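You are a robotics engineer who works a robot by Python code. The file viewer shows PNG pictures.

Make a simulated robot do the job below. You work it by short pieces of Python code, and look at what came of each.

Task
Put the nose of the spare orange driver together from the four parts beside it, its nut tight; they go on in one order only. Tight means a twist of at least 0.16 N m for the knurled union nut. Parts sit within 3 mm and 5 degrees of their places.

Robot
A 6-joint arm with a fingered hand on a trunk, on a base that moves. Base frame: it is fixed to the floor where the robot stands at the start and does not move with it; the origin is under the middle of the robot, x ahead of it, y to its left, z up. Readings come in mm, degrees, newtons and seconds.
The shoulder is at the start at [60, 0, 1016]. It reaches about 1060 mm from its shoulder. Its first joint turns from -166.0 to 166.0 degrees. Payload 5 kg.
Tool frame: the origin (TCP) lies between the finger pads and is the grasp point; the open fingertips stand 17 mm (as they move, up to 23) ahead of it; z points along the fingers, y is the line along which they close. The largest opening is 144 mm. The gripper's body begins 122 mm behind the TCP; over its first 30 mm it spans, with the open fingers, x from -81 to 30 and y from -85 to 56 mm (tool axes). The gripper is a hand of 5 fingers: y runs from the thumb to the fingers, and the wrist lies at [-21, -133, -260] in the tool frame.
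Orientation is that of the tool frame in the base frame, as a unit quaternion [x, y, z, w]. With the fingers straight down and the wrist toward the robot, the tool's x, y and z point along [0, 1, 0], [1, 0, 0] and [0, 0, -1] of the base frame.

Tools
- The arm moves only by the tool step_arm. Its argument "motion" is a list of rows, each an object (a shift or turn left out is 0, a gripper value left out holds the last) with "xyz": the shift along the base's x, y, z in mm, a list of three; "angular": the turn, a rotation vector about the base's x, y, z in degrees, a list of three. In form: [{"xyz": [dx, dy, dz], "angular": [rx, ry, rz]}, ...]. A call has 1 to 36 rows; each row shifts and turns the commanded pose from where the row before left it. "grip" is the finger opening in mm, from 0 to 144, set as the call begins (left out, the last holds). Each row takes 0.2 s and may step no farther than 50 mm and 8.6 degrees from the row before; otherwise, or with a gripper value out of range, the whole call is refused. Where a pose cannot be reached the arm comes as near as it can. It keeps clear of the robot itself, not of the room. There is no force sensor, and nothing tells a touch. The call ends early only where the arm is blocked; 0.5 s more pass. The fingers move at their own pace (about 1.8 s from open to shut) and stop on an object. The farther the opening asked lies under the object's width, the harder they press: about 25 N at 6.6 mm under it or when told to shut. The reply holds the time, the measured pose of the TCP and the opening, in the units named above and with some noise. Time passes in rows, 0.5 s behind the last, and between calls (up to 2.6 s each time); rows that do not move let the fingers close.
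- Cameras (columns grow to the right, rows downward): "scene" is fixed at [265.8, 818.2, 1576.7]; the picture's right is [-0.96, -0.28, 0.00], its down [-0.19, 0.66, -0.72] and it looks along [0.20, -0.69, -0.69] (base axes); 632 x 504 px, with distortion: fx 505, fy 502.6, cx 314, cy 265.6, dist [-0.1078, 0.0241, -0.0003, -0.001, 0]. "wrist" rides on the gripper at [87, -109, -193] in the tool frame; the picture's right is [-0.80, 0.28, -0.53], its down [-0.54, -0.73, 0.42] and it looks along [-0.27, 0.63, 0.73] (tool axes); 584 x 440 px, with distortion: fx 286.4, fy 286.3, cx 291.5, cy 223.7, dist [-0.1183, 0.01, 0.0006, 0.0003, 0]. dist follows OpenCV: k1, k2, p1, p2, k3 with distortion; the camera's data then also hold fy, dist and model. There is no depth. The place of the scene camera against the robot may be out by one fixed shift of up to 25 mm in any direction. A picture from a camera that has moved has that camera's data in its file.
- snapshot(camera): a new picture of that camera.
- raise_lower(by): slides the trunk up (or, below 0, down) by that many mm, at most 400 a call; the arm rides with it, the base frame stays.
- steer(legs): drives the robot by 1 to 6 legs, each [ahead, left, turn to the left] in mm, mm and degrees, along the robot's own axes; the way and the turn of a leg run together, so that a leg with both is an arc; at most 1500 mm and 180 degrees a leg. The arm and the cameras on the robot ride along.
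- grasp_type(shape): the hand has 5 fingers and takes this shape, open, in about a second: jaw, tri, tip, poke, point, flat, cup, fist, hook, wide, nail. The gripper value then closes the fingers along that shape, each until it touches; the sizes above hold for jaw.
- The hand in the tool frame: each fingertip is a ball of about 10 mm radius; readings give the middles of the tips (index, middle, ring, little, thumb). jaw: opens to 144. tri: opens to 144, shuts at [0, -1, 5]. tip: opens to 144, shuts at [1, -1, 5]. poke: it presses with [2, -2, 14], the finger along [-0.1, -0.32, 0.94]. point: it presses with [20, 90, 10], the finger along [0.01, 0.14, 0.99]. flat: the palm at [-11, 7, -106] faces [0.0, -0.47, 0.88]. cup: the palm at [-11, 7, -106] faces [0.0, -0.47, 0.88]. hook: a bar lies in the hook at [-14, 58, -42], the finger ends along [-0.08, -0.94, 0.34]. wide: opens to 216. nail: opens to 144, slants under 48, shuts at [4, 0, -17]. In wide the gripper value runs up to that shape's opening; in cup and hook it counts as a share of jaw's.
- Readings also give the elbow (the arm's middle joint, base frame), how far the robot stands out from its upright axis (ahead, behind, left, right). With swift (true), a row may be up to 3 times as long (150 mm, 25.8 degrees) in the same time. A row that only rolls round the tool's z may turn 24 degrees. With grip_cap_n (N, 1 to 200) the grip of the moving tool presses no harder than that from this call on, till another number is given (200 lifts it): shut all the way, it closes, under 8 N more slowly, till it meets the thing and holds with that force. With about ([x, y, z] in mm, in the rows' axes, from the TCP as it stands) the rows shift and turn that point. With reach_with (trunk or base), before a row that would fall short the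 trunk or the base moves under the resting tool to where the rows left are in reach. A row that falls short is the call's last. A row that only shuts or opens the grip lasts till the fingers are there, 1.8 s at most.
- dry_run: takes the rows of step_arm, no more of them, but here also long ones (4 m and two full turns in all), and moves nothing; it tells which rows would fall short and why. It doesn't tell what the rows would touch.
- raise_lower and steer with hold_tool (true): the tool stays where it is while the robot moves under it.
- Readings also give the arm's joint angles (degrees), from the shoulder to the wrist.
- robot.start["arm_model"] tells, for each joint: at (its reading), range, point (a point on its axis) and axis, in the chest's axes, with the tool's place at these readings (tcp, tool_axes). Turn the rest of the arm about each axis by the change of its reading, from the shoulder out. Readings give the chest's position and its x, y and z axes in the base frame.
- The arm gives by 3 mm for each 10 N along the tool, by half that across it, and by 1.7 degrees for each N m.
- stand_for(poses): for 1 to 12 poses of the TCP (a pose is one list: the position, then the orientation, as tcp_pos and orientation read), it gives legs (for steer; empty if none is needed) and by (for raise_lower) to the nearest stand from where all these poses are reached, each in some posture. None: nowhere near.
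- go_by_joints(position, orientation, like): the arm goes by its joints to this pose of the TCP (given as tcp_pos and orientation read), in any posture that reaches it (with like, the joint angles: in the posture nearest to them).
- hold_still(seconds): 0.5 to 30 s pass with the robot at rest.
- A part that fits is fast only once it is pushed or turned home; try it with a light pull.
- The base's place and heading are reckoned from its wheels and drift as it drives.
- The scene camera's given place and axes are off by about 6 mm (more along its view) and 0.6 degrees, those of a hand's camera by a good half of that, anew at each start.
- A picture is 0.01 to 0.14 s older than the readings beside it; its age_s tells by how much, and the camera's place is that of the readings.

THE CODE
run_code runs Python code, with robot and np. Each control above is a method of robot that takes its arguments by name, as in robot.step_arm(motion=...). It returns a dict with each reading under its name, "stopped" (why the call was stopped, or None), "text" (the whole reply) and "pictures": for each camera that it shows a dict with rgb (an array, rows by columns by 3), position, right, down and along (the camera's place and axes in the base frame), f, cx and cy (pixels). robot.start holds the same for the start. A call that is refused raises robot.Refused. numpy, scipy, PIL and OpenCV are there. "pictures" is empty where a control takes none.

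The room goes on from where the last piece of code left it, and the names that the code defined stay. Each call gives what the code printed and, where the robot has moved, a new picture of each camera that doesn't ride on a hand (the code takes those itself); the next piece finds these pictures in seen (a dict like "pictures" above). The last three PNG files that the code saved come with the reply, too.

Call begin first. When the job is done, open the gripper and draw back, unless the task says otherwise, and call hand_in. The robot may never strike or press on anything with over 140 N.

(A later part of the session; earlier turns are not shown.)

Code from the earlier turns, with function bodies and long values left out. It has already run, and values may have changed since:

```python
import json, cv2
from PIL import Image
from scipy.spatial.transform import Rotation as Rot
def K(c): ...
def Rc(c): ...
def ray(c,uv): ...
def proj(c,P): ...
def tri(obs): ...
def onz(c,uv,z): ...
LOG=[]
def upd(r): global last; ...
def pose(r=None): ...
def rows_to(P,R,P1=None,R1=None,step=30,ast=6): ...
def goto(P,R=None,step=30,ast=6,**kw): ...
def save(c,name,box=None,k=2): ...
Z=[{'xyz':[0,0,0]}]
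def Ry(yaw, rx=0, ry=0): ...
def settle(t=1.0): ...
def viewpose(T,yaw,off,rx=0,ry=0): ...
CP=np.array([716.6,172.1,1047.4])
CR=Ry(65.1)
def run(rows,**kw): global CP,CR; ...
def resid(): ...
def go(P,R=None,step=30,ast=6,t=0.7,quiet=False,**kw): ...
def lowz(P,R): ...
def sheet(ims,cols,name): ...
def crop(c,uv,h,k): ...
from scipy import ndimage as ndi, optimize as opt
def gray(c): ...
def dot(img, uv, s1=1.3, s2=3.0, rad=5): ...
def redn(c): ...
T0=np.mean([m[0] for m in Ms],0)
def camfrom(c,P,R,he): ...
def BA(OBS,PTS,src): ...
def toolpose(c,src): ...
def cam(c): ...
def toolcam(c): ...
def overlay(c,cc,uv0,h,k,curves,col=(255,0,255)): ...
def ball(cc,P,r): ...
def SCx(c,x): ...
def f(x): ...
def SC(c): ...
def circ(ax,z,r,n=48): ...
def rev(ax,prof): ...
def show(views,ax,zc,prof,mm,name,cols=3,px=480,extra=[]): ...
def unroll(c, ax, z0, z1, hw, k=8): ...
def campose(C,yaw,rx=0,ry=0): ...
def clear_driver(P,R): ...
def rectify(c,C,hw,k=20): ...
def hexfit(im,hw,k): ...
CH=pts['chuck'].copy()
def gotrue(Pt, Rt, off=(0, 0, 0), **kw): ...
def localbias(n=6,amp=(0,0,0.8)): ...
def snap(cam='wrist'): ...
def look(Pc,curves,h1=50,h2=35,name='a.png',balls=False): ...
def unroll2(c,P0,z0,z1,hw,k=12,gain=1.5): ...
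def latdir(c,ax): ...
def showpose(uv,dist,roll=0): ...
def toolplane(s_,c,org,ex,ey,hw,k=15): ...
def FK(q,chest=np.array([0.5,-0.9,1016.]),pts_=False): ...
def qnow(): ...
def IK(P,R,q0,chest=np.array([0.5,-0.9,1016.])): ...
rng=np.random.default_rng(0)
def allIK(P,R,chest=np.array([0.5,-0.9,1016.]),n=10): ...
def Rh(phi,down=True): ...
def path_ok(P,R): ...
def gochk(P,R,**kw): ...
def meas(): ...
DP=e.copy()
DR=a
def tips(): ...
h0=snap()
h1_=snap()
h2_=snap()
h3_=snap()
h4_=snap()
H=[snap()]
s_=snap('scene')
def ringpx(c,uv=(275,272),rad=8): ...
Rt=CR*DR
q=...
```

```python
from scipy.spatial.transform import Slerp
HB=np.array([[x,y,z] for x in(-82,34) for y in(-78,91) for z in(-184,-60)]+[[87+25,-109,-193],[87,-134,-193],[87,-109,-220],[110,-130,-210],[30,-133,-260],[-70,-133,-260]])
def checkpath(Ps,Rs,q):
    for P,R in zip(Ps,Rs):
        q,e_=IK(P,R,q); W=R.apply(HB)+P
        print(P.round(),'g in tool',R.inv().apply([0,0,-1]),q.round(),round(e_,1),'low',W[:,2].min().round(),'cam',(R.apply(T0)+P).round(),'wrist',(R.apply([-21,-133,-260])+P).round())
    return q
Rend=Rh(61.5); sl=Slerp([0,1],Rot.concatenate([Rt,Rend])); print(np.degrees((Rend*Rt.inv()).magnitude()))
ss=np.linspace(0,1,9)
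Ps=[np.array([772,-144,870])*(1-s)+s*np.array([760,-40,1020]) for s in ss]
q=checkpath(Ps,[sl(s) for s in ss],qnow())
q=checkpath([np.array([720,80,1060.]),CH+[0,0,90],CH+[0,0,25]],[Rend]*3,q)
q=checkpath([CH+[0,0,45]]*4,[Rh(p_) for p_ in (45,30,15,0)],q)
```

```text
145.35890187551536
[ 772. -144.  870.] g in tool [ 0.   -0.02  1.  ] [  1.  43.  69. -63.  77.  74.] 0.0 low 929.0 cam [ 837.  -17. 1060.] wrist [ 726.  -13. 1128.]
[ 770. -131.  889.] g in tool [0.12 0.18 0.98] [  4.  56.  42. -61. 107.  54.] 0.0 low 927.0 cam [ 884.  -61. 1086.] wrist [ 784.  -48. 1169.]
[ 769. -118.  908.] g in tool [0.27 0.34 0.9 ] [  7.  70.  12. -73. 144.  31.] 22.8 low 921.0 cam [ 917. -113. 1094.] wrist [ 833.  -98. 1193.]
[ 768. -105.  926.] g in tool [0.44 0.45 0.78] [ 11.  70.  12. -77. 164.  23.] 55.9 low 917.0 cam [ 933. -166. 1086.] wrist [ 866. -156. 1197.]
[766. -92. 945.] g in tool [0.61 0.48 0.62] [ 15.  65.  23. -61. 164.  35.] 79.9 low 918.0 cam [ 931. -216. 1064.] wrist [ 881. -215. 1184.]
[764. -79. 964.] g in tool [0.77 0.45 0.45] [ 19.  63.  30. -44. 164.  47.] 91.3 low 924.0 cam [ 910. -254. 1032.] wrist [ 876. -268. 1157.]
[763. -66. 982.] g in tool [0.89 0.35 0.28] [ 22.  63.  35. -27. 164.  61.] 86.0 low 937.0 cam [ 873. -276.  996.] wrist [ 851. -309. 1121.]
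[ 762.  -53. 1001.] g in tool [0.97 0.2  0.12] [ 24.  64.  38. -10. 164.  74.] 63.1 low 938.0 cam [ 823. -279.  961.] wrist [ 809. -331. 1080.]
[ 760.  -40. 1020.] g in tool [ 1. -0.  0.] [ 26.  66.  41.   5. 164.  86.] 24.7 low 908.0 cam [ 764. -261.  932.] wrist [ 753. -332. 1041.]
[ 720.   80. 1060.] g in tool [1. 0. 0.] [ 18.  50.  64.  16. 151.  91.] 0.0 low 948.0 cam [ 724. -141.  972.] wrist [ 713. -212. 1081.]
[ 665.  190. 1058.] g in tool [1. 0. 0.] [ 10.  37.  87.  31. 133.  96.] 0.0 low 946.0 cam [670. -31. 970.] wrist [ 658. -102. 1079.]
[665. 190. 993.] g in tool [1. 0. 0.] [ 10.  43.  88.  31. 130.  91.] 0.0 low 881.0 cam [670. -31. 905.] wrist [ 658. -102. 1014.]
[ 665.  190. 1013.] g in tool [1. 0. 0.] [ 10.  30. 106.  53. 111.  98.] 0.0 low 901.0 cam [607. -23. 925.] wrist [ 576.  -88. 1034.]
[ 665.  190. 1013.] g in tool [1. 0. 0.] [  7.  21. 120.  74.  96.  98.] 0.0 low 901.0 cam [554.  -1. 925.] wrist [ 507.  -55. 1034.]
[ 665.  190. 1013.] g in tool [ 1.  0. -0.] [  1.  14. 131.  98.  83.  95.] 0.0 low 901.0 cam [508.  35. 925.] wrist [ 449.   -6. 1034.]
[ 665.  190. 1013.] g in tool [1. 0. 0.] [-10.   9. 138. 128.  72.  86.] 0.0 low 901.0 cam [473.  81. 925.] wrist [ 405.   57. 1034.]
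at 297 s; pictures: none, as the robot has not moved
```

```python
qa,e1=IK(np.array([720,-140,890.]),Rt,qnow()); qb,e2=IK(np.array([680,60,1050.]),Rh(45),np.array([10,30,106,53,111,98.])); print(qa,e1,qb,e2)
ss=np.linspace(0,1,13); PP=[FK(qa*(1-s)+qb*s) for s in ss]
q=checkpath([p_[0] for p_ in PP],[p_[1] for p_ in PP],qa)
```

```text
[  0.69  33.31  82.41 -63.38  74.45  77.36] 1.0000752465695368e-12 [ 22.28  32.91  94.95  36.41 126.37  96.58] 4.707936833414472e-13
[ 720. -140.  890.] g in tool [ 0.   -0.02  1.  ] [  1.  33.  82. -63.  74.  77.] 0.0 low 949.0 cam [ 785.  -13. 1080.] wrist [ 674.   -9. 1148.]
[ 687. -127.  866.] g in tool [0.02 0.13 0.99] [  2.  33.  83. -55.  79.  79.] 0.0 low 913.0 cam [ 778.  -43. 1069.] wrist [ 671.  -28. 1141.]
[ 657. -107.  848.] g in tool [0.07 0.26 0.96] [  4.  33.  85. -47.  83.  81.] 0.0 low 880.0 cam [ 767.  -70. 1055.] wrist [ 666.  -47. 1134.]
[632. -81. 837.] g in tool [0.15 0.37 0.92] [  6.  33.  86. -38.  87.  82.] 0.0 low 853.0 cam [ 754.  -95. 1040.] wrist [ 662.  -66. 1128.]
[613. -52. 833.] g in tool [0.25 0.46 0.85] [  8.  33.  87. -30.  92.  84.] 0.0 low 834.0 cam [ 738. -116. 1025.] wrist [ 656.  -84. 1121.]
[601. -21. 838.] g in tool [0.37 0.52 0.77] [ 10.  33.  88. -22.  96.  85.] 0.0 low 824.0 cam [ 721. -133. 1010.] wrist [ 650. -102. 1115.]
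[596.  10. 850.] g in tool [0.5  0.54 0.68] [ 11.  33.  89. -13. 100.  87.] 0.0 low 824.0 cam [ 703. -145.  995.] wrist [ 643. -120. 1108.]
[598.  37. 869.] g in tool [0.63 0.53 0.57] [ 13.  33.  90.  -5. 105.  89.] 0.0 low 835.0 cam [ 685. -153.  982.] wrist [ 636. -137. 1102.]
[607.  59. 896.] g in tool [0.75 0.48 0.46] [ 15.  33.  91.   3. 109.  90.] 0.0 low 855.0 cam [ 668. -158.  971.] wrist [ 628. -154. 1095.]
[621.  74. 929.] g in tool [0.85 0.39 0.35] [ 17.  33.  92.  11. 113.  92.] 0.0 low 885.0 cam [ 652. -159.  964.] wrist [ 619. -171. 1089.]
[639.  80. 966.] g in tool [0.93 0.28 0.23] [ 19.  33.  93.  20. 118.  93.] 0.0 low 923.0 cam [ 639. -157.  960.] wrist [ 610. -187. 1083.]
[ 659.   76. 1007.] g in tool [0.98 0.15 0.11] [ 20.  33.  94.  28. 122.  95.] 0.0 low 935.0 cam [ 629. -155.  959.] wrist [ 600. -203. 1077.]
[ 680.   60. 1050.] g in tool [ 1.  0. -0.] [ 22.  33.  95.  36. 126.  97.] 0.0 low 938.0 cam [ 621. -153.  962.] wrist [ 590. -218. 1071.]
at 297 s; pictures: none, as the robot has not moved
```

```python
Ps=[np.array([730,-140,880.])*(1-s)+s*np.array([680,50,1030.])+np.array([-20,0,0])*np.sin(np.pi*s) for s in ss]
Rs=[p_[1] for p_ in PP]
q=checkpath(Ps,Rs,qa)
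def bitok(c):
    uv,m=ringpx(c); return m>40 and np.linalg.norm(uv-[274.5,271])<4,uv,m
H=[]
gotrue(Ps[0],Rs[0],step=12,t=0); c=snap(); H.append(c); print(bitok(c))
for i in range(1,13):
    if not bitok(c)[0]: break
    P=Ps[i]-DP; R=Rs[i]*DR.inv()
    assert path_ok(P,R)
    go(P,R,step=12,ast=4,t=0,quiet=True); c=snap(); H.append(c); print(i,bitok(c),resid(),qnow())
sheet([np.clip(crop(x,(285,270),55,3)*1.5,0,255).astype(np.uint8) for x in H],5,'a.png')
```

```text
[ 730. -140.  880.] g in tool [ 0.   -0.02  1.  ] [  1.  36.  80. -63.  74.  78.] 0.0 low 939.0 cam [ 795.  -13. 1070.] wrist [ 684.   -9. 1138.]
[ 721. -124.  892.] g in tool [0.02 0.13 0.99] [  2.  37.  73. -56.  86.  73.] 0.0 low 940.0 cam [ 812.  -40. 1095.] wrist [ 704.  -25. 1168.]
[ 712. -108.  905.] g in tool [0.07 0.26 0.96] [  4.  40.  66. -52.  98.  70.] 0.0 low 937.0 cam [ 822.  -72. 1112.] wrist [ 721.  -48. 1191.]
[703. -92. 918.] g in tool [0.15 0.37 0.92] [  6.  42.  59. -48. 110.  68.] 0.0 low 933.0 cam [ 825. -106. 1121.] wrist [ 733.  -77. 1208.]
[696. -77. 930.] g in tool [0.25 0.46 0.85] [  9.  45.  54. -45. 121.  67.] 0.0 low 930.0 cam [ 821. -141. 1122.] wrist [ 739. -109. 1218.]
[690. -61. 942.] g in tool [0.37 0.52 0.77] [ 12.  46.  52. -41. 130.  68.] 0.0 low 929.0 cam [ 809. -173. 1115.] wrist [ 739. -142. 1219.]
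[685. -45. 955.] g in tool [0.5  0.54 0.68] [ 14.  46.  52. -34. 136.  71.] 0.0 low 929.0 cam [ 791. -200. 1100.] wrist [ 732. -174. 1213.]
[682. -29. 968.] g in tool [0.63 0.53 0.57] [ 17.  45.  55. -25. 138.  76.] 0.0 low 933.0 cam [ 768. -220. 1080.] wrist [ 719. -203. 1200.]
[679. -13. 980.] g in tool [0.75 0.48 0.46] [ 19.  44.  61. -14. 137.  82.] 0.0 low 939.0 cam [ 740. -230. 1055.] wrist [ 701. -227. 1179.]
[678.   2. 992.] g in tool [0.85 0.39 0.35] [ 21.  41.  68.  -2. 134.  88.] 0.0 low 949.0 cam [ 710. -230. 1027.] wrist [ 677. -242. 1153.]
[ 678.   18. 1005.] g in tool [0.93 0.28 0.23] [ 23.  39.  77.  11. 131.  92.] 0.0 low 962.0 cam [ 679. -219.  998.] wrist [ 650. -249. 1122.]
[ 679.   34. 1018.] g in tool [0.98 0.15 0.11] [ 23.  37.  86.  23. 128.  94.] 0.0 low 945.0 cam [ 649. -197.  969.] wrist [ 620. -244. 1087.]
[ 680.   50. 1030.] g in tool [ 1.  0. -0.] [ 23.  35.  94.  35. 127.  94.] 0.0 low 918.0 cam [ 621. -163.  942.] wrist [ 590. -228. 1051.]
cmd [ 730.28 -139.9   878.1 ] res [-0.88  0.2   2.1 ] [-0.06 -0.07  0.08] open 0.0
(np.True_, array([274.27, 271.06]), 87)
1 (np.True_, array([274.36, 271.05]), 110) (array([-1.34, -0.04,  1.4 ]), array([-0.3 , -0.  , -0.17])) [  2.3  37.   73.3 -56.1  85.6  72.9]
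2 (np.True_, array([274.36, 271.07]), 184) (array([-0.95,  0.93,  0.9 ]), array([-0.34,  0.14,  0.08])) [  4.1  39.5  65.9 -51.3  97.8  69.8]
3 (np.True_, array([274.35, 270.86]), 188) (array([0.36, 0.9 , 2.7 ]), array([-0.39, -0.14, -0.08])) [  6.5  41.7  59.9 -47.6 109.3  68.4]
4 (np.True_, array([274.36, 270.83]), 208) (array([ 0.71, -0.04,  2.4 ]), array([-0.41,  0.09,  0.18])) [  9.1  44.   54.8 -44.4 120.5  67.5]
5 (np.True_, array([274.46, 270.7 ]), 386) (array([0.87, 0.63, 0.8 ]), array([-0.16,  0.15,  0.07])) [ 11.8  45.6  51.8 -40.3 130.1  68.1]
6 (np.True_, array([274.58, 270.79]), 454) (array([-0.98, -0.1 ,  1.3 ]), array([0.03, 0.13, 0.05])) [ 14.7  45.7  52.5 -33.8 135.7  71. ]
7 (np.True_, array([274.7 , 270.85]), 467) (array([-0.3 , -0.74,  2.4 ]), array([-0.43,  0.44,  0.2 ])) [ 17.1  45.1  55.2 -25.6 138.3  76. ]
8 (np.True_, array([274.38, 270.68]), 381) (array([0.17, 0.23, 1.6 ]), array([-0.32, -0.14,  0.24])) [ 19.5  43.   61.6 -13.6 136.1  82.4]
9 (np.True_, array([274.04, 270.92]), 501) (array([ 1.16, -1.  ,  1.2 ]), array([-0.25,  0.31, -0.11])) [ 21.4  41.1  68.7  -1.1 133.3  88.7]
10 (np.True_, array([274.15, 270.5 ]), 128) (array([0.48, 0.86, 0.1 ]), array([-0.24,  0.44,  0.52])) [ 22.7  38.9  76.7  10.6 130.7  92.5]
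11 (False, array([273.72, 270.25]), 34) (array([1.93, 0.33, 0.5 ]), array([-0.31,  0.1 ,  0.38])) [ 23.4  36.8  85.5  23.1 127.9  94.7]
at 313 s; pictures: scene, a.png
```

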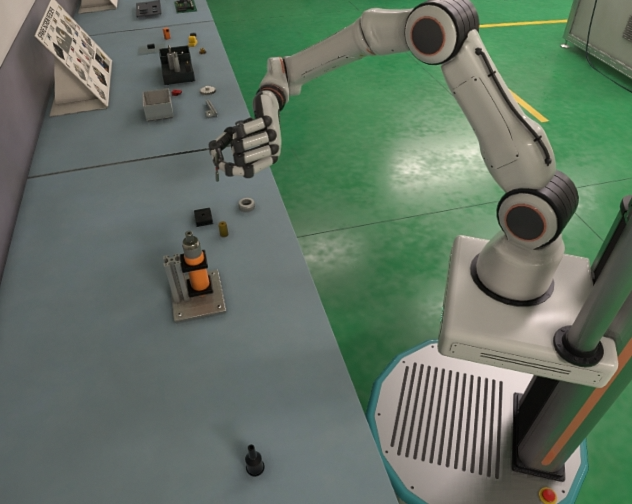

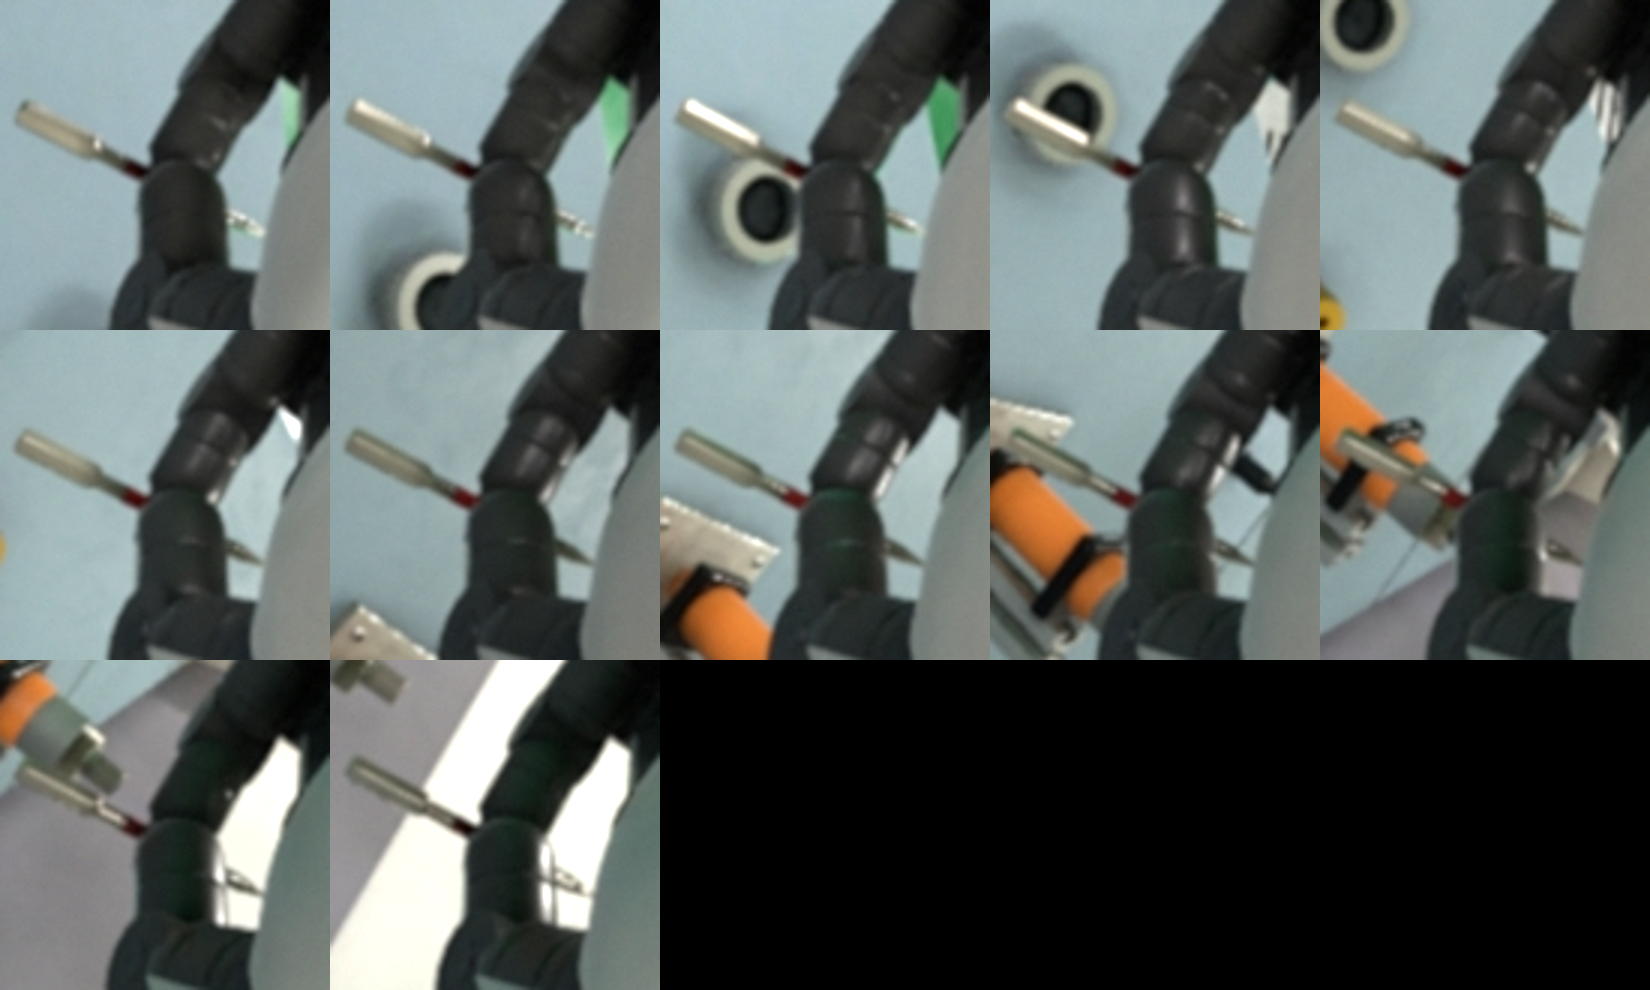

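```python
gotrue([680,50,1040],Rh(45),step=12,ast=4)
cA=snap(); sA=snap('scene')
def toolview(c,org,ex,ey,hwx,hwy,k=10,gain=1.5,cpose=None):
    # resample on a plane given in tool axes
    Pt,Rt=toolpose(cpose or c,'fuse'); cc=toolcam(c) if c['cam']=='wrist' else cam(c)
    X,Y=np.meshgrid(np.arange(-hwx,hwx,1/k)+0.5/k,np.arange(-hwy,hwy,1/k)+0.5/k)
    P=np.array(org)+X.reshape(-1,1)*np.array(ex)+Y.reshape(-1,1)*np.array(ey)
    if c['cam']!='wrist': P=Pt+Rt.apply(P)
    uv=proj(cc,P).reshape(*X.shape,2).astype(np.float32)
    im=np.clip(cv2.remap(c['rgb'],uv[...,0],uv[...,1],cv2.INTER_CUBIC)*gain,0,255).astype(np.uint8)
    for i in range(-int(hwx/5)*5,int(hwx),5):
        q=int((i+hwx)*k); L=24 if i==0 else 10; cv2.line(im,(q,0),(q,L),(255,255,0)); cv2.line(im,(q,im.shape[0]-L),(q,im.shape[0]),(255,255,0))
    for i in range(-int(hwy/10)*10,int(hwy),10):
        q=int((i+hwy)*k); cv2.line(im,(0,q),(10,q),(255,255,0)); cv2.putText(im,str(i),(12,q+4),0,0.4,(255,255,0))
    return im
def axview(c,org,ax,hwx=14,hwy=46,cpose=None,**kw):
    ax=np.array(ax,float); ax/=np.linalg.norm(ax)
    if c['cam']=='wrist': C=toolcam(c)['position']
    else: Pt,Rt=toolpose(cpose or c,'fuse'); C=Rt.inv().apply(cam(c)['position']-Pt)
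    ex=np.cross(ax,np.array(org)-C); ex/=np.linalg.norm(ex)
    return toolview(c,org,ex,ax,hwx,hwy,cpose=cpose,**kw),ex
BO=np.array([12.,-2,-9.]); BA_=np.array([1,0,0.1])
vs=[axview(x,BO,BA_) for x in (H[5],H[6],cA,sA)]; print([v[1] for v in vs])
sheet([v[0] for v in vs],4,'a.png')
```

```text
cmd [ 680.28   50.1  1038.1 ] res [0.62 0.2  1.8 ] [-0.47 -0.05  0.2 ] open 0.0
[array([-0.05, -0.87,  0.49]), array([-0.05, -0.87,  0.49]), array([-0.05, -0.87,  0.49]), array([ 0.09,  0.39, -0.91])]
at 315 s; pictures: scene, a.png
```

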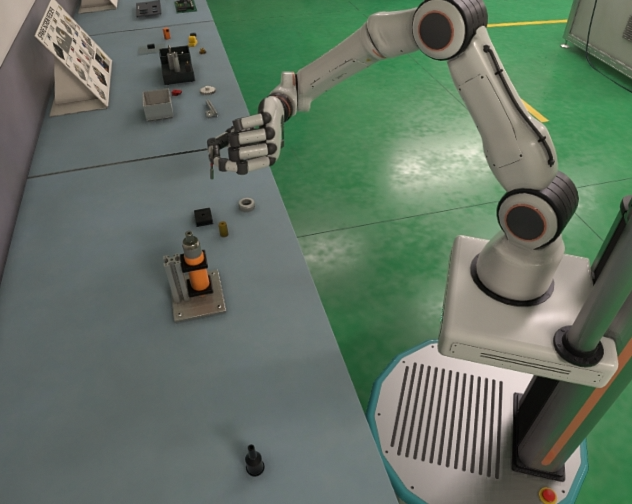

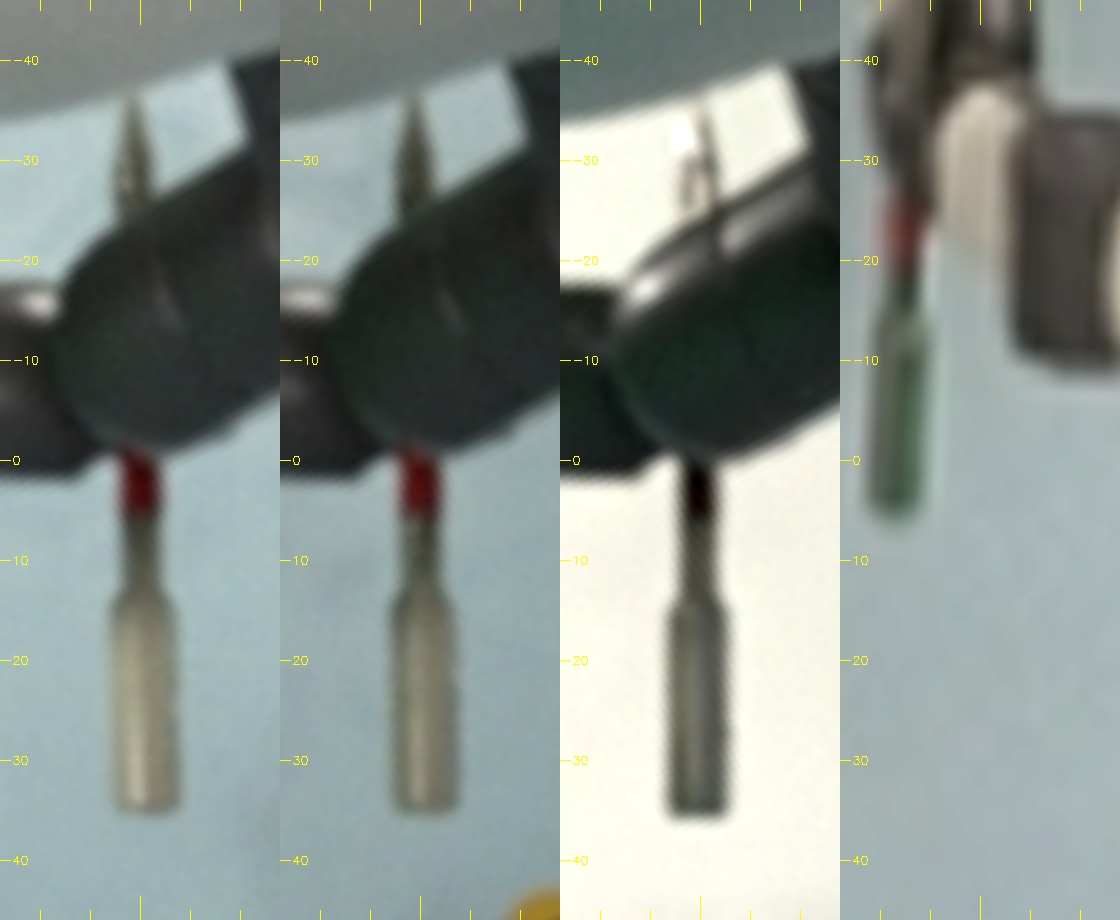

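```python
gotrue([660,90,1050],Rh(10),step=12,ast=4)
cB=snap(); sB=snap('scene')
vs=[axview(cA,BO,BA_),axview(sA,BO,BA_,cpose=cA),axview(cB,BO,BA_),axview(sB,BO,BA_,cpose=cB)]; print([v[1] for v in vs])
sheet([v[0] for v in vs],4,'a.png'); print(qnow())
```

```text
cmd [ 660.28   90.1  1048.1 ] res [1.42 0.8  0.8 ] [-0.07  0.41  0.11] open 0.0
[array([-0.05, -0.87,  0.49]), array([ 0.09,  0.32, -0.94]), array([-0.05, -0.87,  0.49]), array([ 0.1 , -0.28, -0.96])]
[ 13.    7.2 132.9  89.5  84.2 101.8]
at 317 s; pictures: scene, a.png
```

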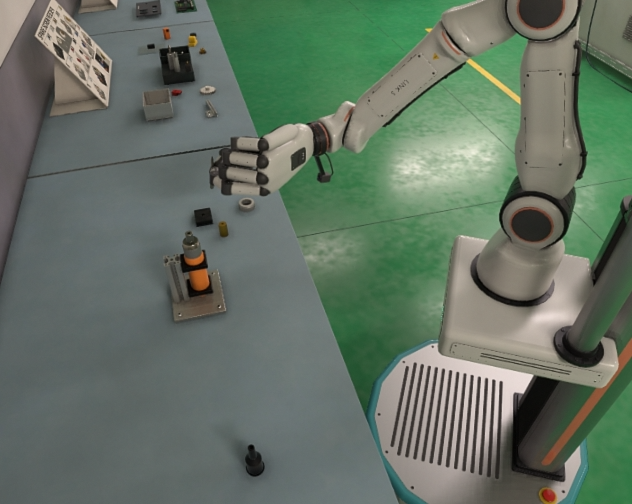

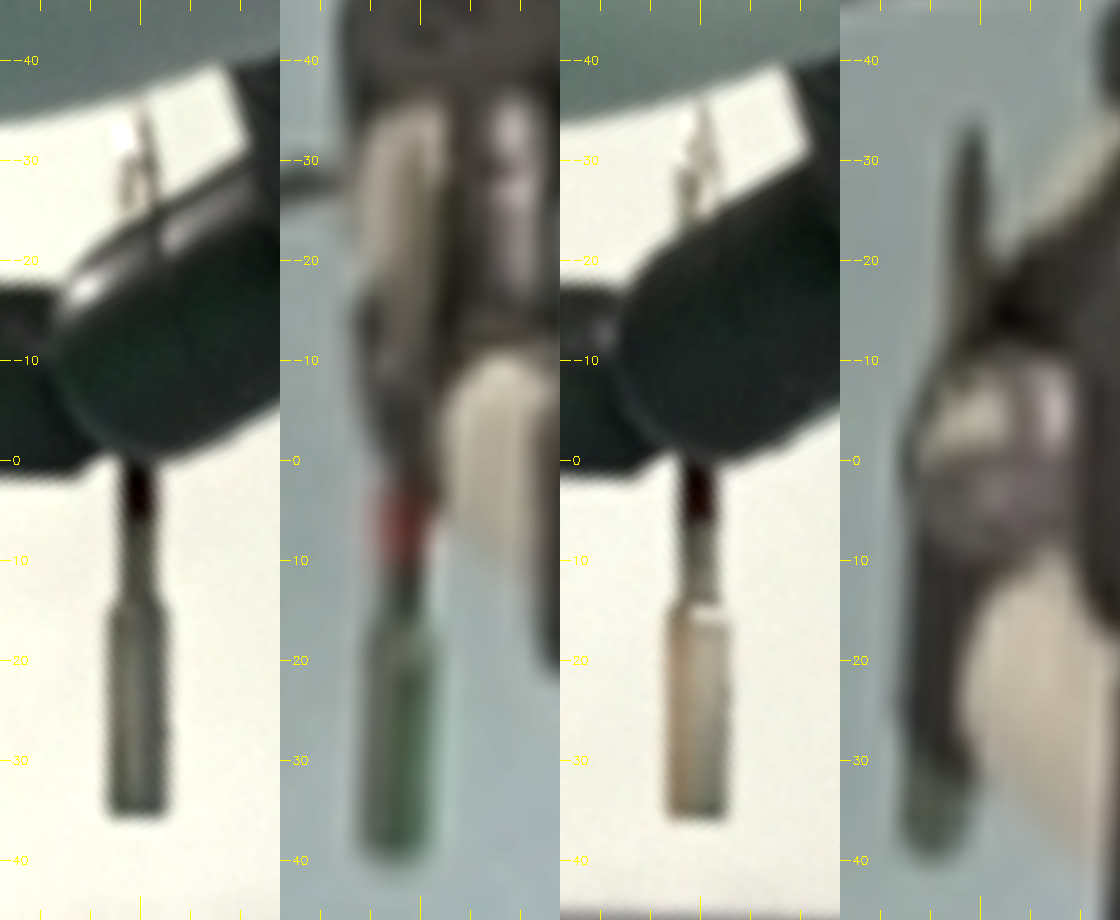

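```python
BAX=np.array([1,0.027,0.147]); BAX/=np.linalg.norm(BAX); BB=np.array([47.3,0.6,-1.6])
def Rbit(phi):
    return Rh(phi)*Rot.align_vectors([[1,0,0]],[BAX])[0]
DP=np.array([0.3,0.0,1.3])
gotrue([650,130,1030],Rbit(35),BB,step=12,ast=4)
gotrue(CH+[0,0,45],Rbit(35),BB,step=10,ast=4)
gotrue(CH+[0,0,12],Rbit(35),BB,step=6)
e,a,cs=localbias(6)
for c in cs: c['DP']=e; c['DR']=a
def stack(cam_,n=4):
    L=[snap(cam_) for i in range(n)]; c=dict(L[0]); c['rgb']=np.mean([x['rgb'] for x in L],0).round().astype(np.uint8); return c
def sideview(c,ax,z0,z1,hw=14,k=10,gain=1.4):
    return unroll2(c,ax,z0,z1,hw,k,gain)
c=stack('wrist'); s_=stack('scene')
print(latdir(c,CH),latdir(s_,CH))
sheet([sideview(x,CH,945,1060,20,8) for x in (c,s_)],2,'a.png'); save(c,'b.png')
```

```text
cmd [ 656.25  135.39 1075.26] res [1.55 1.81 1.04] [-0.1   0.31  0.09] open 0.0
cmd [ 671.6   195.44 1058.26] res [1.6  3.06 0.34] [-0.1   0.31  0.09] open 0.0
cmd [ 671.6   195.44 1025.26] res [1.8  2.06 1.94] [0.02 0.44 0.1 ] open 0.0
bias [0.82 1.74 0.73] sd [0.81 0.38 0.91] ang [-0.18  0.36  0.21] [0.04 0.02 0.07] read [1.35 1.71 1.24] cam [0.29 1.78 0.21]
[ 0.9  -0.43  0.  ] [-0.83 -0.56  0.  ]
at 328 s; pictures: scene, a.png, b.png
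```

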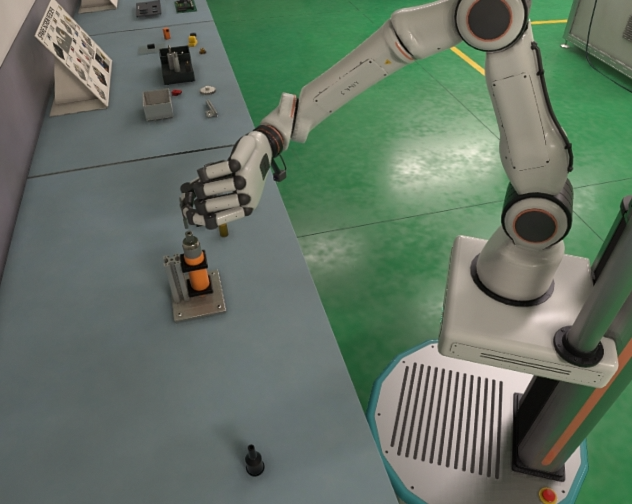

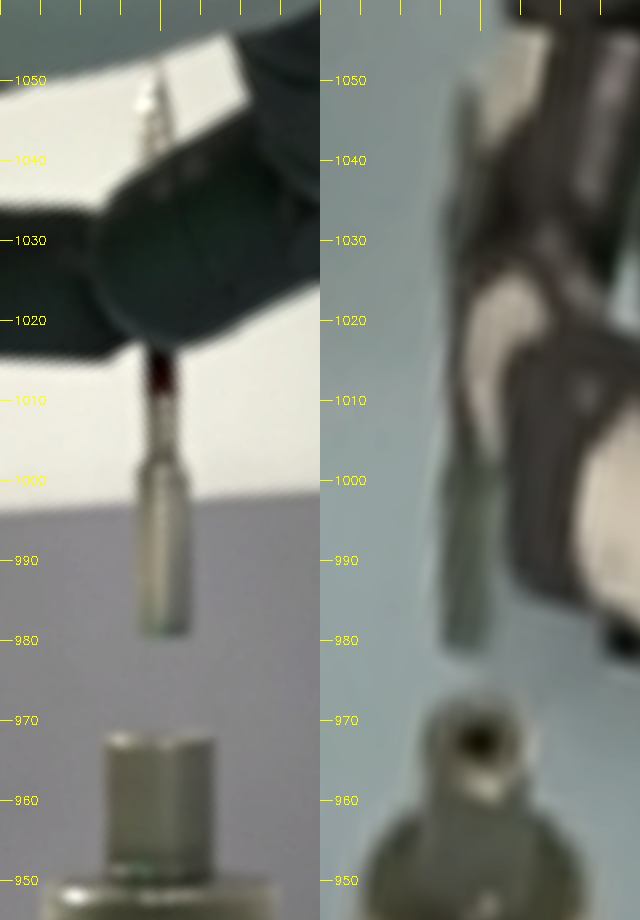

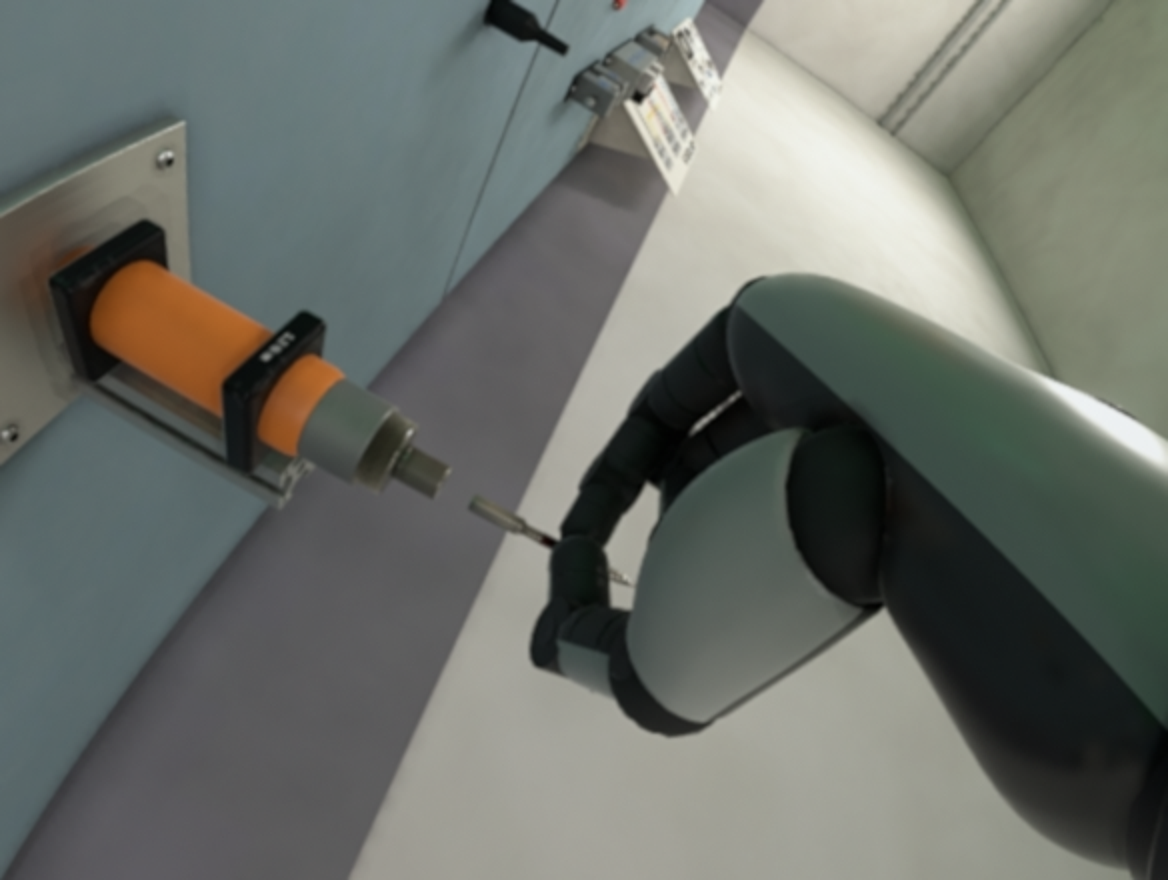

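```python
def shankprof(c):
    C=toolcam(c)['position']; org=BB-BAX*10; ex=np.cross(BAX,org-C); ex/=np.linalg.norm(ex)
    xs=np.arange(-7,7,0.05); s=np.arange(-7,8,0.2); X,S=np.meshgrid(xs,s)
    P=org+X.reshape(-1,1)*ex+S.reshape(-1,1)*BAX; uv=proj(toolcam(c),P).reshape(*X.shape,2).astype(np.float32)
    im=cv2.remap(c['rgb'].astype(np.float32),uv[...,0],uv[...,1],cv2.INTER_CUBIC); return xs,im.mean(0)
rows=[]
for x in [H[0],H[1],H[4],H[5],H[6],H[7],H[11],cA,cB,c]:
    xs,pr=shankprof(x); rows.append(np.repeat(pr[None],50,0))
im=np.clip(np.vstack(rows)*1.3,0,255).astype(np.uint8); im=cv2.resize(im,None,fx=3,fy=1.5)
for i in range(-6,7): cv2.line(im,(int((i+7)*60),0),(int((i+7)*60),12 if i else 30),(255,0,0))
Image.fromarray(im).save('a.png')
im=np.full((800,840,3),255,np.uint8)
for j,x in enumerate([H[0],H[1],H[4],H[5],H[6],H[7],H[11],cA,cB,c]):
    xs,pr=shankprof(x); col=tuple(int(v) for v in rng.integers(0,200,3))
    cv2.polylines(im,[np.c_[(xs+7)*60,790-pr[:,0]*3].astype(np.int32)],False,col,1,cv2.LINE_AA)
for i in range(-6,7): cv2.line(im,(int((i+7)*60),0),(int((i+7)*60),800),(220,220,220) if i else (255,0,0))
Image.fromarray(im).save('b.png')
```

```text
at 328 s; pictures: a.png, b.png
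```

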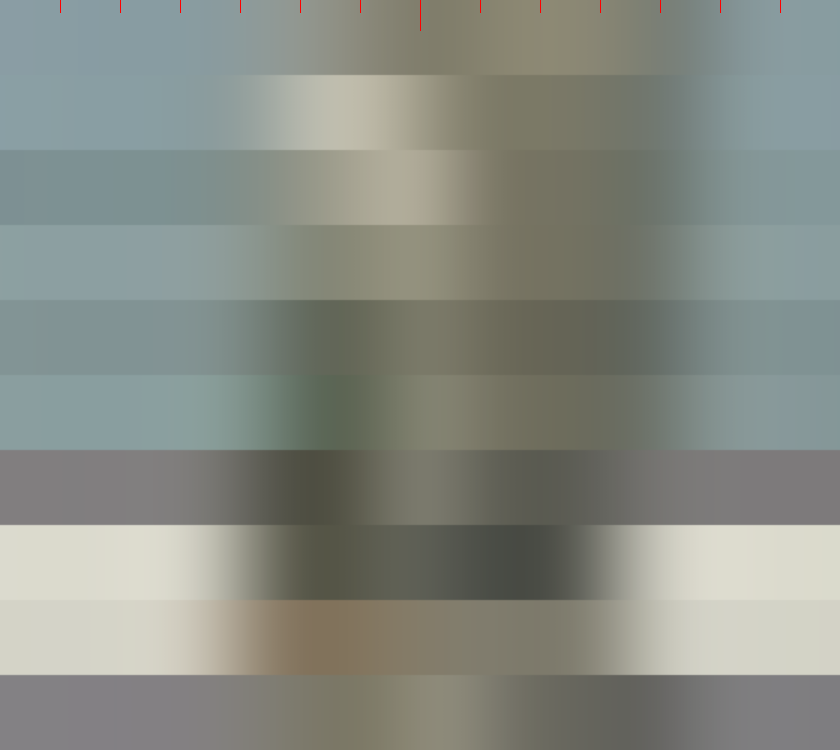

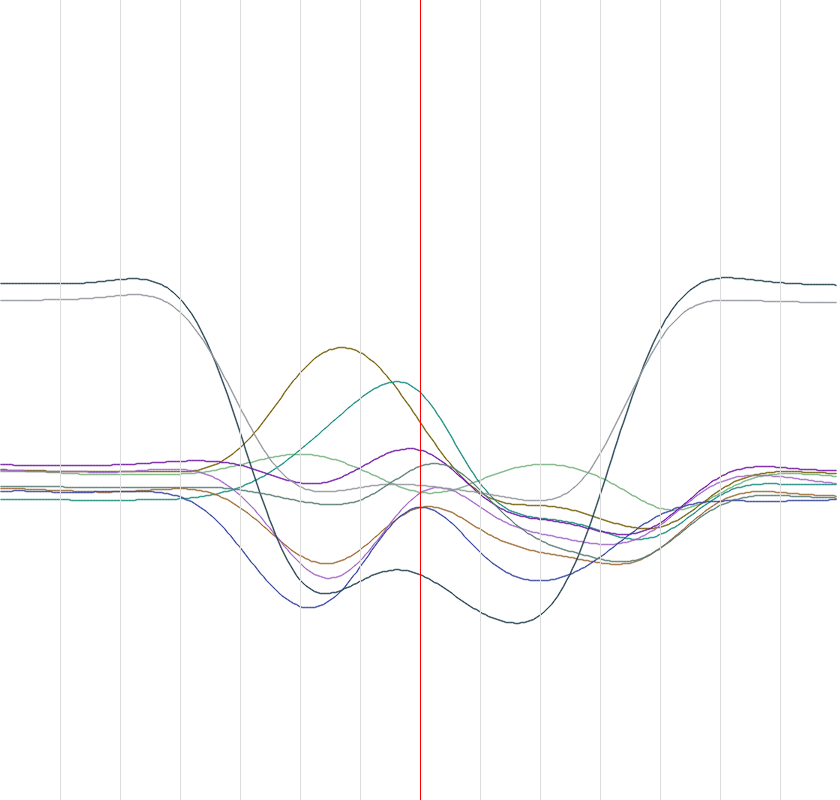

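```python
DP=np.array([1.3,1.6,0.7]); DR=a
gotrue(CH+[0,0,8],Rbit(35),BB,step=4)
def arc(P,Rf,a0,a1,off,da=3,**kw):
    n=max(1,int(np.ceil(abs(a1-a0)/da))); rows=[]; p_,R_=CP,CR
    for x in np.linspace(a0,a1,n+1)[1:]:
        Rt=Rf(x); Pn=np.array(P)-Rt.apply(off)-DP; Rn=Rt*DR.inv(); rows+=rows_to(Pn,Rn,p_,R_); p_,R_=Pn,Rn
    run(rows,**kw)
arc(CH+[0,0,8],Rbit,35,61.5,BB)
gotrue(CH+[0,0,5],Rbit(61.5),BB,step=2)
e,a,cs=localbias(6)
c=stack('wrist'); s_=stack('scene')
print(latdir(c,CH),latdir(s_,CH),qnow())
sheet([sideview(x,CH,955,1015,15,16) for x in (c,s_)],2,'a.png')
```

```text
cmd [ 670.6   193.84 1021.86] res [0.   2.66 0.44] [-0.13  0.35  0.4 ] open 0.0
cmd [ 667.5   196.2  1018.86] res [-0.2   1.7   0.74] [-0.17 -0.16  0.06] open 0.0
bias [0.82 1.87 1.08] sd [0.53 0.41 1.04] ang [-0.04  0.1  -0.21] [0.04 0.04 0.07] read [0.83 1.9  1.21] cam [0.82 1.84 0.94]
[1.   0.02 0.  ] [-0.83 -0.56  0.  ] [  8.4  36.8  86.5  30.9 123.9 104.4]
at 335 s; pictures: scene, a.png
```

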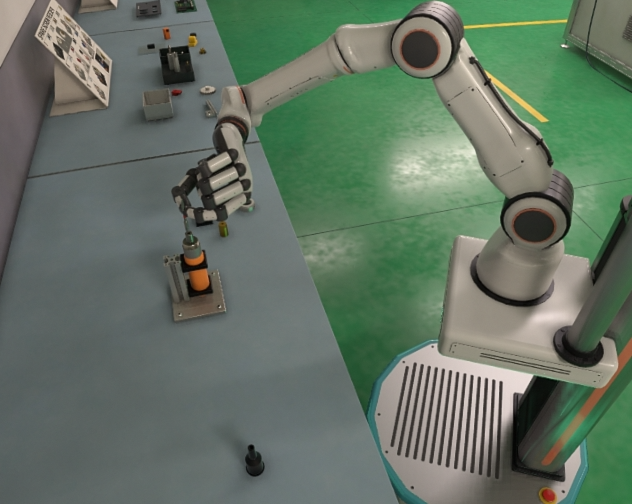

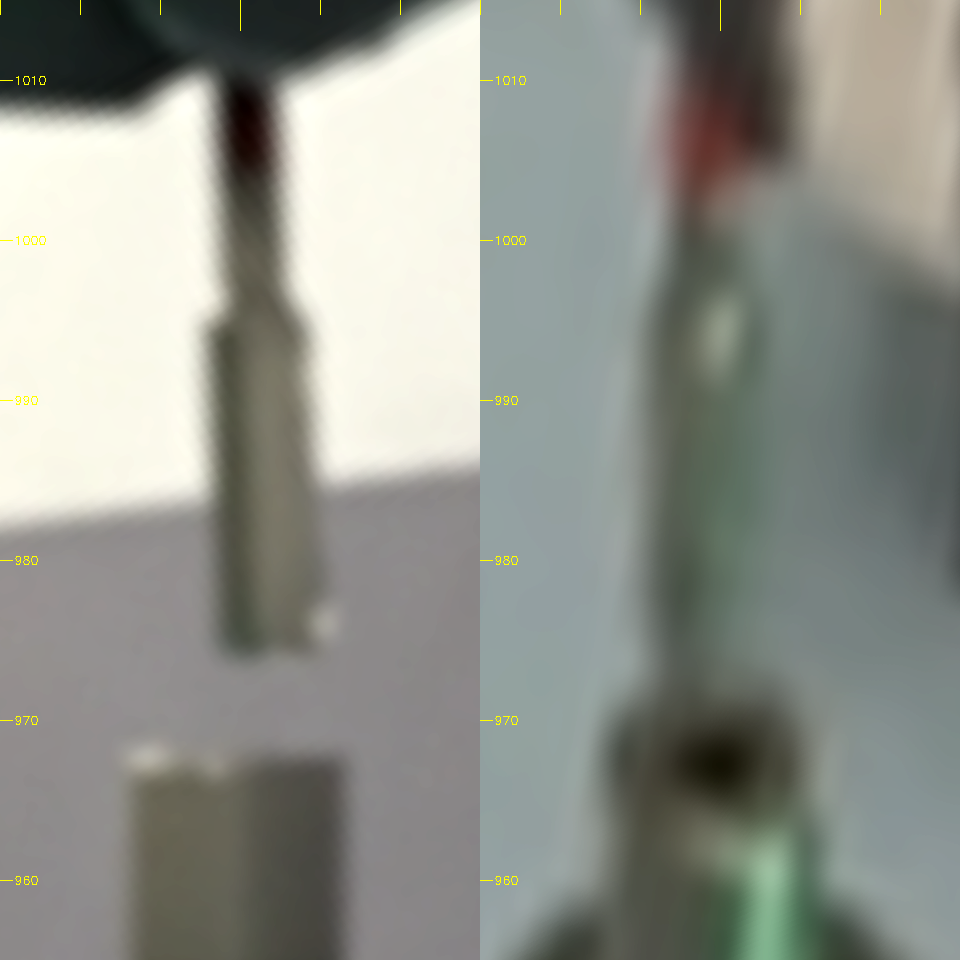

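```python
def edges(c,s,axis=None,hw=8):
    # lateral middle and width of the bit at the distance s from its end, in the wrist camera
    C=toolcam(c)['position']; org=BB-BAX*s; ex=np.cross(BAX,org-C); ex/=np.linalg.norm(ex)
    xs=np.arange(-hw,hw,0.05); ss_=np.arange(-2,2.1,0.25); X,S=np.meshgrid(xs,ss_)
    P=org+X.reshape(-1,1)*ex+S.reshape(-1,1)*BAX; uv=proj(toolcam(c),P).reshape(*X.shape,2).astype(np.float32)
    pr=cv2.remap(c['rgb'].astype(np.float32),uv[...,0],uv[...,1],cv2.INTER_CUBIC).mean(0)
    d=np.abs(pr-(pr[:10].mean(0)+pr[-10:].mean(0))/2)[:,2]; m=np.where(d>0.5*np.percentile(d,85))[0]
    return round((xs[m[0]]+xs[m[-1]])/2,2),round(xs[m[-1]]-xs[m[0]],1)
for x in [q_ for q_ in LOG[cA['id']:] if q_['cam']=='wrist']: print(x['id'],edges(x,17),edges(x,27),edges(x,32),x['tips'][0],x['tips'][4])
x=snap(); print('now',edges(x,17),edges(x,27),edges(x,32))
```

```text
165 (np.float64(0.12), np.float64(6.2)) (np.float64(0.17), np.float64(4.0)) (np.float64(0.22), np.float64(4.0)) [  6.2   5.5 -16. ] [  3.8  -9.4 -16.4]
167 (np.float64(0.02), np.float64(6.6)) (np.float64(0.12), np.float64(4.0)) (np.float64(0.2), np.float64(4.1)) [  6.2   5.5 -16. ] [  5.4  -8.7 -17.6]
169 (np.float64(0.7), np.float64(6.9)) (np.float64(0.47), np.float64(4.1)) (np.float64(0.4), np.float64(4.2)) [  6.2   5.5 -16. ] [  4.9 -10.3 -17.3]
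170 (np.float64(0.72), np.float64(6.8)) (np.float64(0.47), np.float64(4.1)) (np.float64(0.4), np.float64(4.2)) [  6.2   5.5 -16. ] [  4.9 -10.3 -17.3]
171 (np.float64(0.72), np.float64(6.8)) (np.float64(0.47), np.float64(4.1)) (np.float64(0.4), np.float64(4.2)) [  6.2   5.5 -16. ] [  4.9 -10.3 -17.3]
172 (np.float64(0.75), np.float64(7.0)) (np.float64(0.47), np.float64(4.1)) (np.float64(0.4), np.float64(4.2)) [  6.2   5.5 -16. ] [  4.9 -10.3 -17.3]
173 (np.float64(0.75), np.float64(7.0)) (np.float64(0.45), np.float64(4.2)) (np.float64(0.4), np.float64(4.2)) [  6.2   5.5 -16. ] [  4.9 -10.3 -17.3]
174 (np.float64(0.75), np.float64(6.9)) (np.float64(0.5), np.float64(4.3)) (np.float64(0.4), np.float64(4.2)) [  6.2   5.5 -16. ] [  4.   -9.4 -17.4]
175 (np.float64(0.8), np.float64(6.9)) (np.float64(0.47), np.float64(4.2)) (np.float64(0.4), np.float64(4.2)) [  6.2   5.5 -16. ] [  4.   -9.4 -17.4]
176 (np.float64(0.75), np.float64(6.9)) (np.float64(0.5), np.float64(4.3)) (np.float64(0.4), np.float64(4.2)) [  6.2   5.5 -16. ] [  4.   -9.4 -17.4]
177 (np.float64(0.77), np.float64(6.9)) (np.float64(0.47), np.float64(4.2)) (np.float64(0.4), np.float64(4.2)) [  6.2   5.5 -16. ] [  4.   -9.4 -17.4]
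178 (np.float64(0.77), np.float64(6.9)) (np.float64(0.5), np.float64(4.3)) (np.float64(0.4), np.float64(4.2)) [  6.2   5.5 -16. ] [  4.   -9.4 -17.4]
183 (np.float64(1.1), np.float64(6.4)) (np.float64(0.75), np.float64(4.1)) (np.float64(0.57), np.float64(4.0)) [  6.2   5.5 -16. ] [  4.   -9.4 -17.4]
184 (np.float64(1.12), np.float64(6.4)) (np.float64(0.77), np.float64(4.1)) (np.float64(0.6), np.float64(4.1)) [  6.2   5.5 -16. ] [  4.   -9.4 -17.4]
185 (np.float64(1.12), np.float64(6.4)) (np.float64(0.77), np.float64(4.1)) (np.float64(0.57), np.float64(4.0)) [  6.2   5.5 -16. ] [  4.   -9.4 -17.4]
186 (np.float64(1.12), np.float64(6.4)) (np.float64(0.77), np.float64(4.1)) (np.float64(0.57), np.float64(4.0)) [  6.2   5.5 -16. ] [  4.   -9.4 -17.4]
187 (np.float64(1.12), np.float64(6.4)) (np.float64(0.77), np.float64(4.0)) (np.float64(0.6), np.float64(4.1)) [  6.2   5.5 -16. ] [  4.   -9.4 -17.4]
188 (np.float64(1.12), np.float64(6.4)) (np.float64(0.77), np.float64(4.1)) (np.float64(0.57), np.float64(4.0)) [  6.2   5.5 -16. ] [  4.   -9.4 -17.4]
189 (np.float64(1.12), np.float64(6.4)) (np.float64(0.75), np.float64(4.1)) (np.float64(0.57), np.float64(4.0)) [  6.2   5.5 -16. ] [  4.   -9.4 -17.4]
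190 (np.float64(1.12), np.float64(6.4)) (np.float64(0.77), np.float64(4.1)) (np.float64(0.57), np.float64(4.0)) [  6.2   5.5 -16. ] [  4.   -9.4 -17.4]
191 (np.float64(1.12), np.float64(6.4)) (np.float64(0.77), np.float64(4.1)) (np.float64(0.6), np.float64(4.1)) [  6.2   5.5 -16. ] [  4.   -9.4 -17.4]
192 (np.float64(1.12), np.float64(6.4)) (np.float64(0.8), np.float64(4.1)) (np.float64(0.57), np.float64(4.0)) [  6.2   5.5 -16. ] [  4.   -9.4 -17.4]
now (np.float64(1.12), np.float64(6.4)) (np.float64(0.75), np.float64(4.1)) (np.float64(0.6), np.float64(4.1))
at 335 s; pictures: none, as the robot has not moved
```

```python
BAX=np.array([1,-0.03,0.147]); BAX/=np.linalg.norm(BAX); BB=np.array([47.0,-1.8,-1.6])
DP=np.array([1.1,1.7,1.0]); DR=a
gotrue(CH+[0,0,4],Rbit(61.5),BB,step=0.7,ast=0.5)
c=stack('wrist'); s_=stack('scene',8)
print(edges(c,4),edges(c,17),edges(c,27),edges(c,32))
sheet([sideview(x,CH,955,1015,15,16) for x in (c,s_)],2,'a.png')
```

```text
cmd [ 667.91  195.94 1017.29] res [1.09 1.66 0.51] [-0.41 -0.1   0.26] open 0.0
(np.float64(-0.1), np.float64(6.6)) (np.float64(-0.13), np.float64(6.3)) (np.float64(-0.0), np.float64(4.1)) (np.float64(0.07), np.float64(4.0))
at 338 s; pictures: scene, a.png
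```

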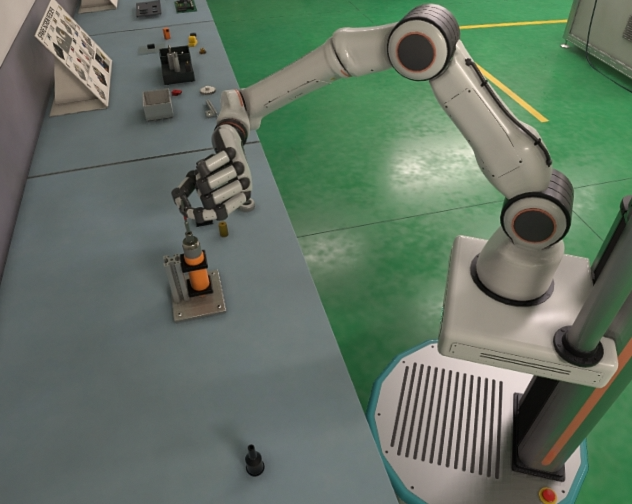

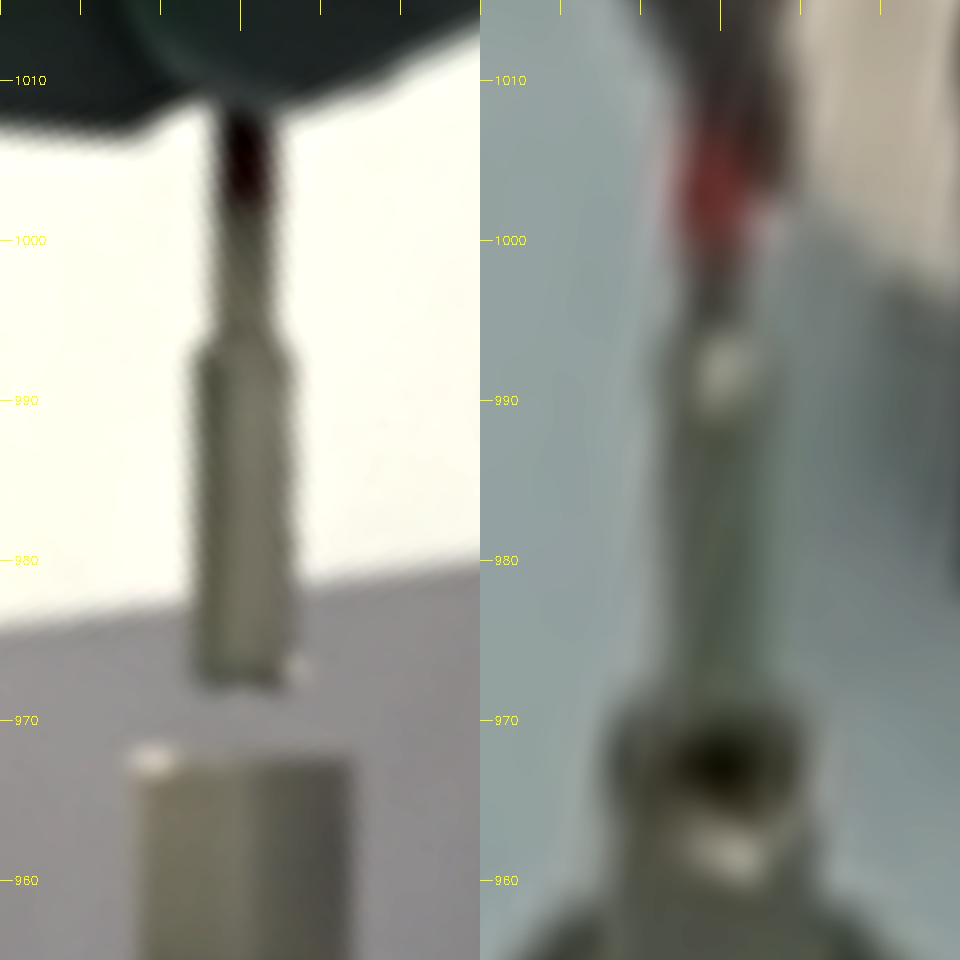

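```python
ims=[]
for i in range(7):
    run([{'xyz':[0,0,-1.0]}]+Z); e_,c=meas(); print(i,e_,edges(c,17),edges(c,32),resid()[1])
    if i>=2: ims.append(sideview(c,CH,955,1015,11,13))
sheet(ims,5,'a.png')
```

```text
0 [0.41 1.91 0.48] (np.float64(0.15), np.float64(6.4)) (np.float64(0.1), np.float64(4.1)) [-0.33 -0.24  0.27]
1 [2.04 1.29 1.83] (np.float64(0.1), np.float64(6.4)) (np.float64(0.1), np.float64(4.1)) [-0.26 -0.2   0.19]
2 [1.89 1.02 1.22] (np.float64(0.15), np.float64(6.4)) (np.float64(0.1), np.float64(4.1)) [-0.4  -0.28  0.2 ]
3 [1.31 2.23 0.01] (np.float64(0.12), np.float64(6.3)) (np.float64(0.1), np.float64(4.1)) [-0.41 -0.1   0.26]
4 [1.75 2.18 0.3 ] (np.float64(-0.1), np.float64(6.3)) (np.float64(0.07), np.float64(4.0)) [-0.4  -0.28  0.2 ]
5 [1.27 1.92 0.37] (np.float64(-0.25), np.float64(6.4)) (np.float64(-0.0), np.float64(4.1)) [-0.41 -0.1   0.26]
6 [1.26 2.88 1.27] (np.float64(-0.2), np.float64(6.5)) (np.float64(-0.0), np.float64(4.1)) [-0.41 -0.1   0.26]
at 342 s; pictures: scene, a.png
```

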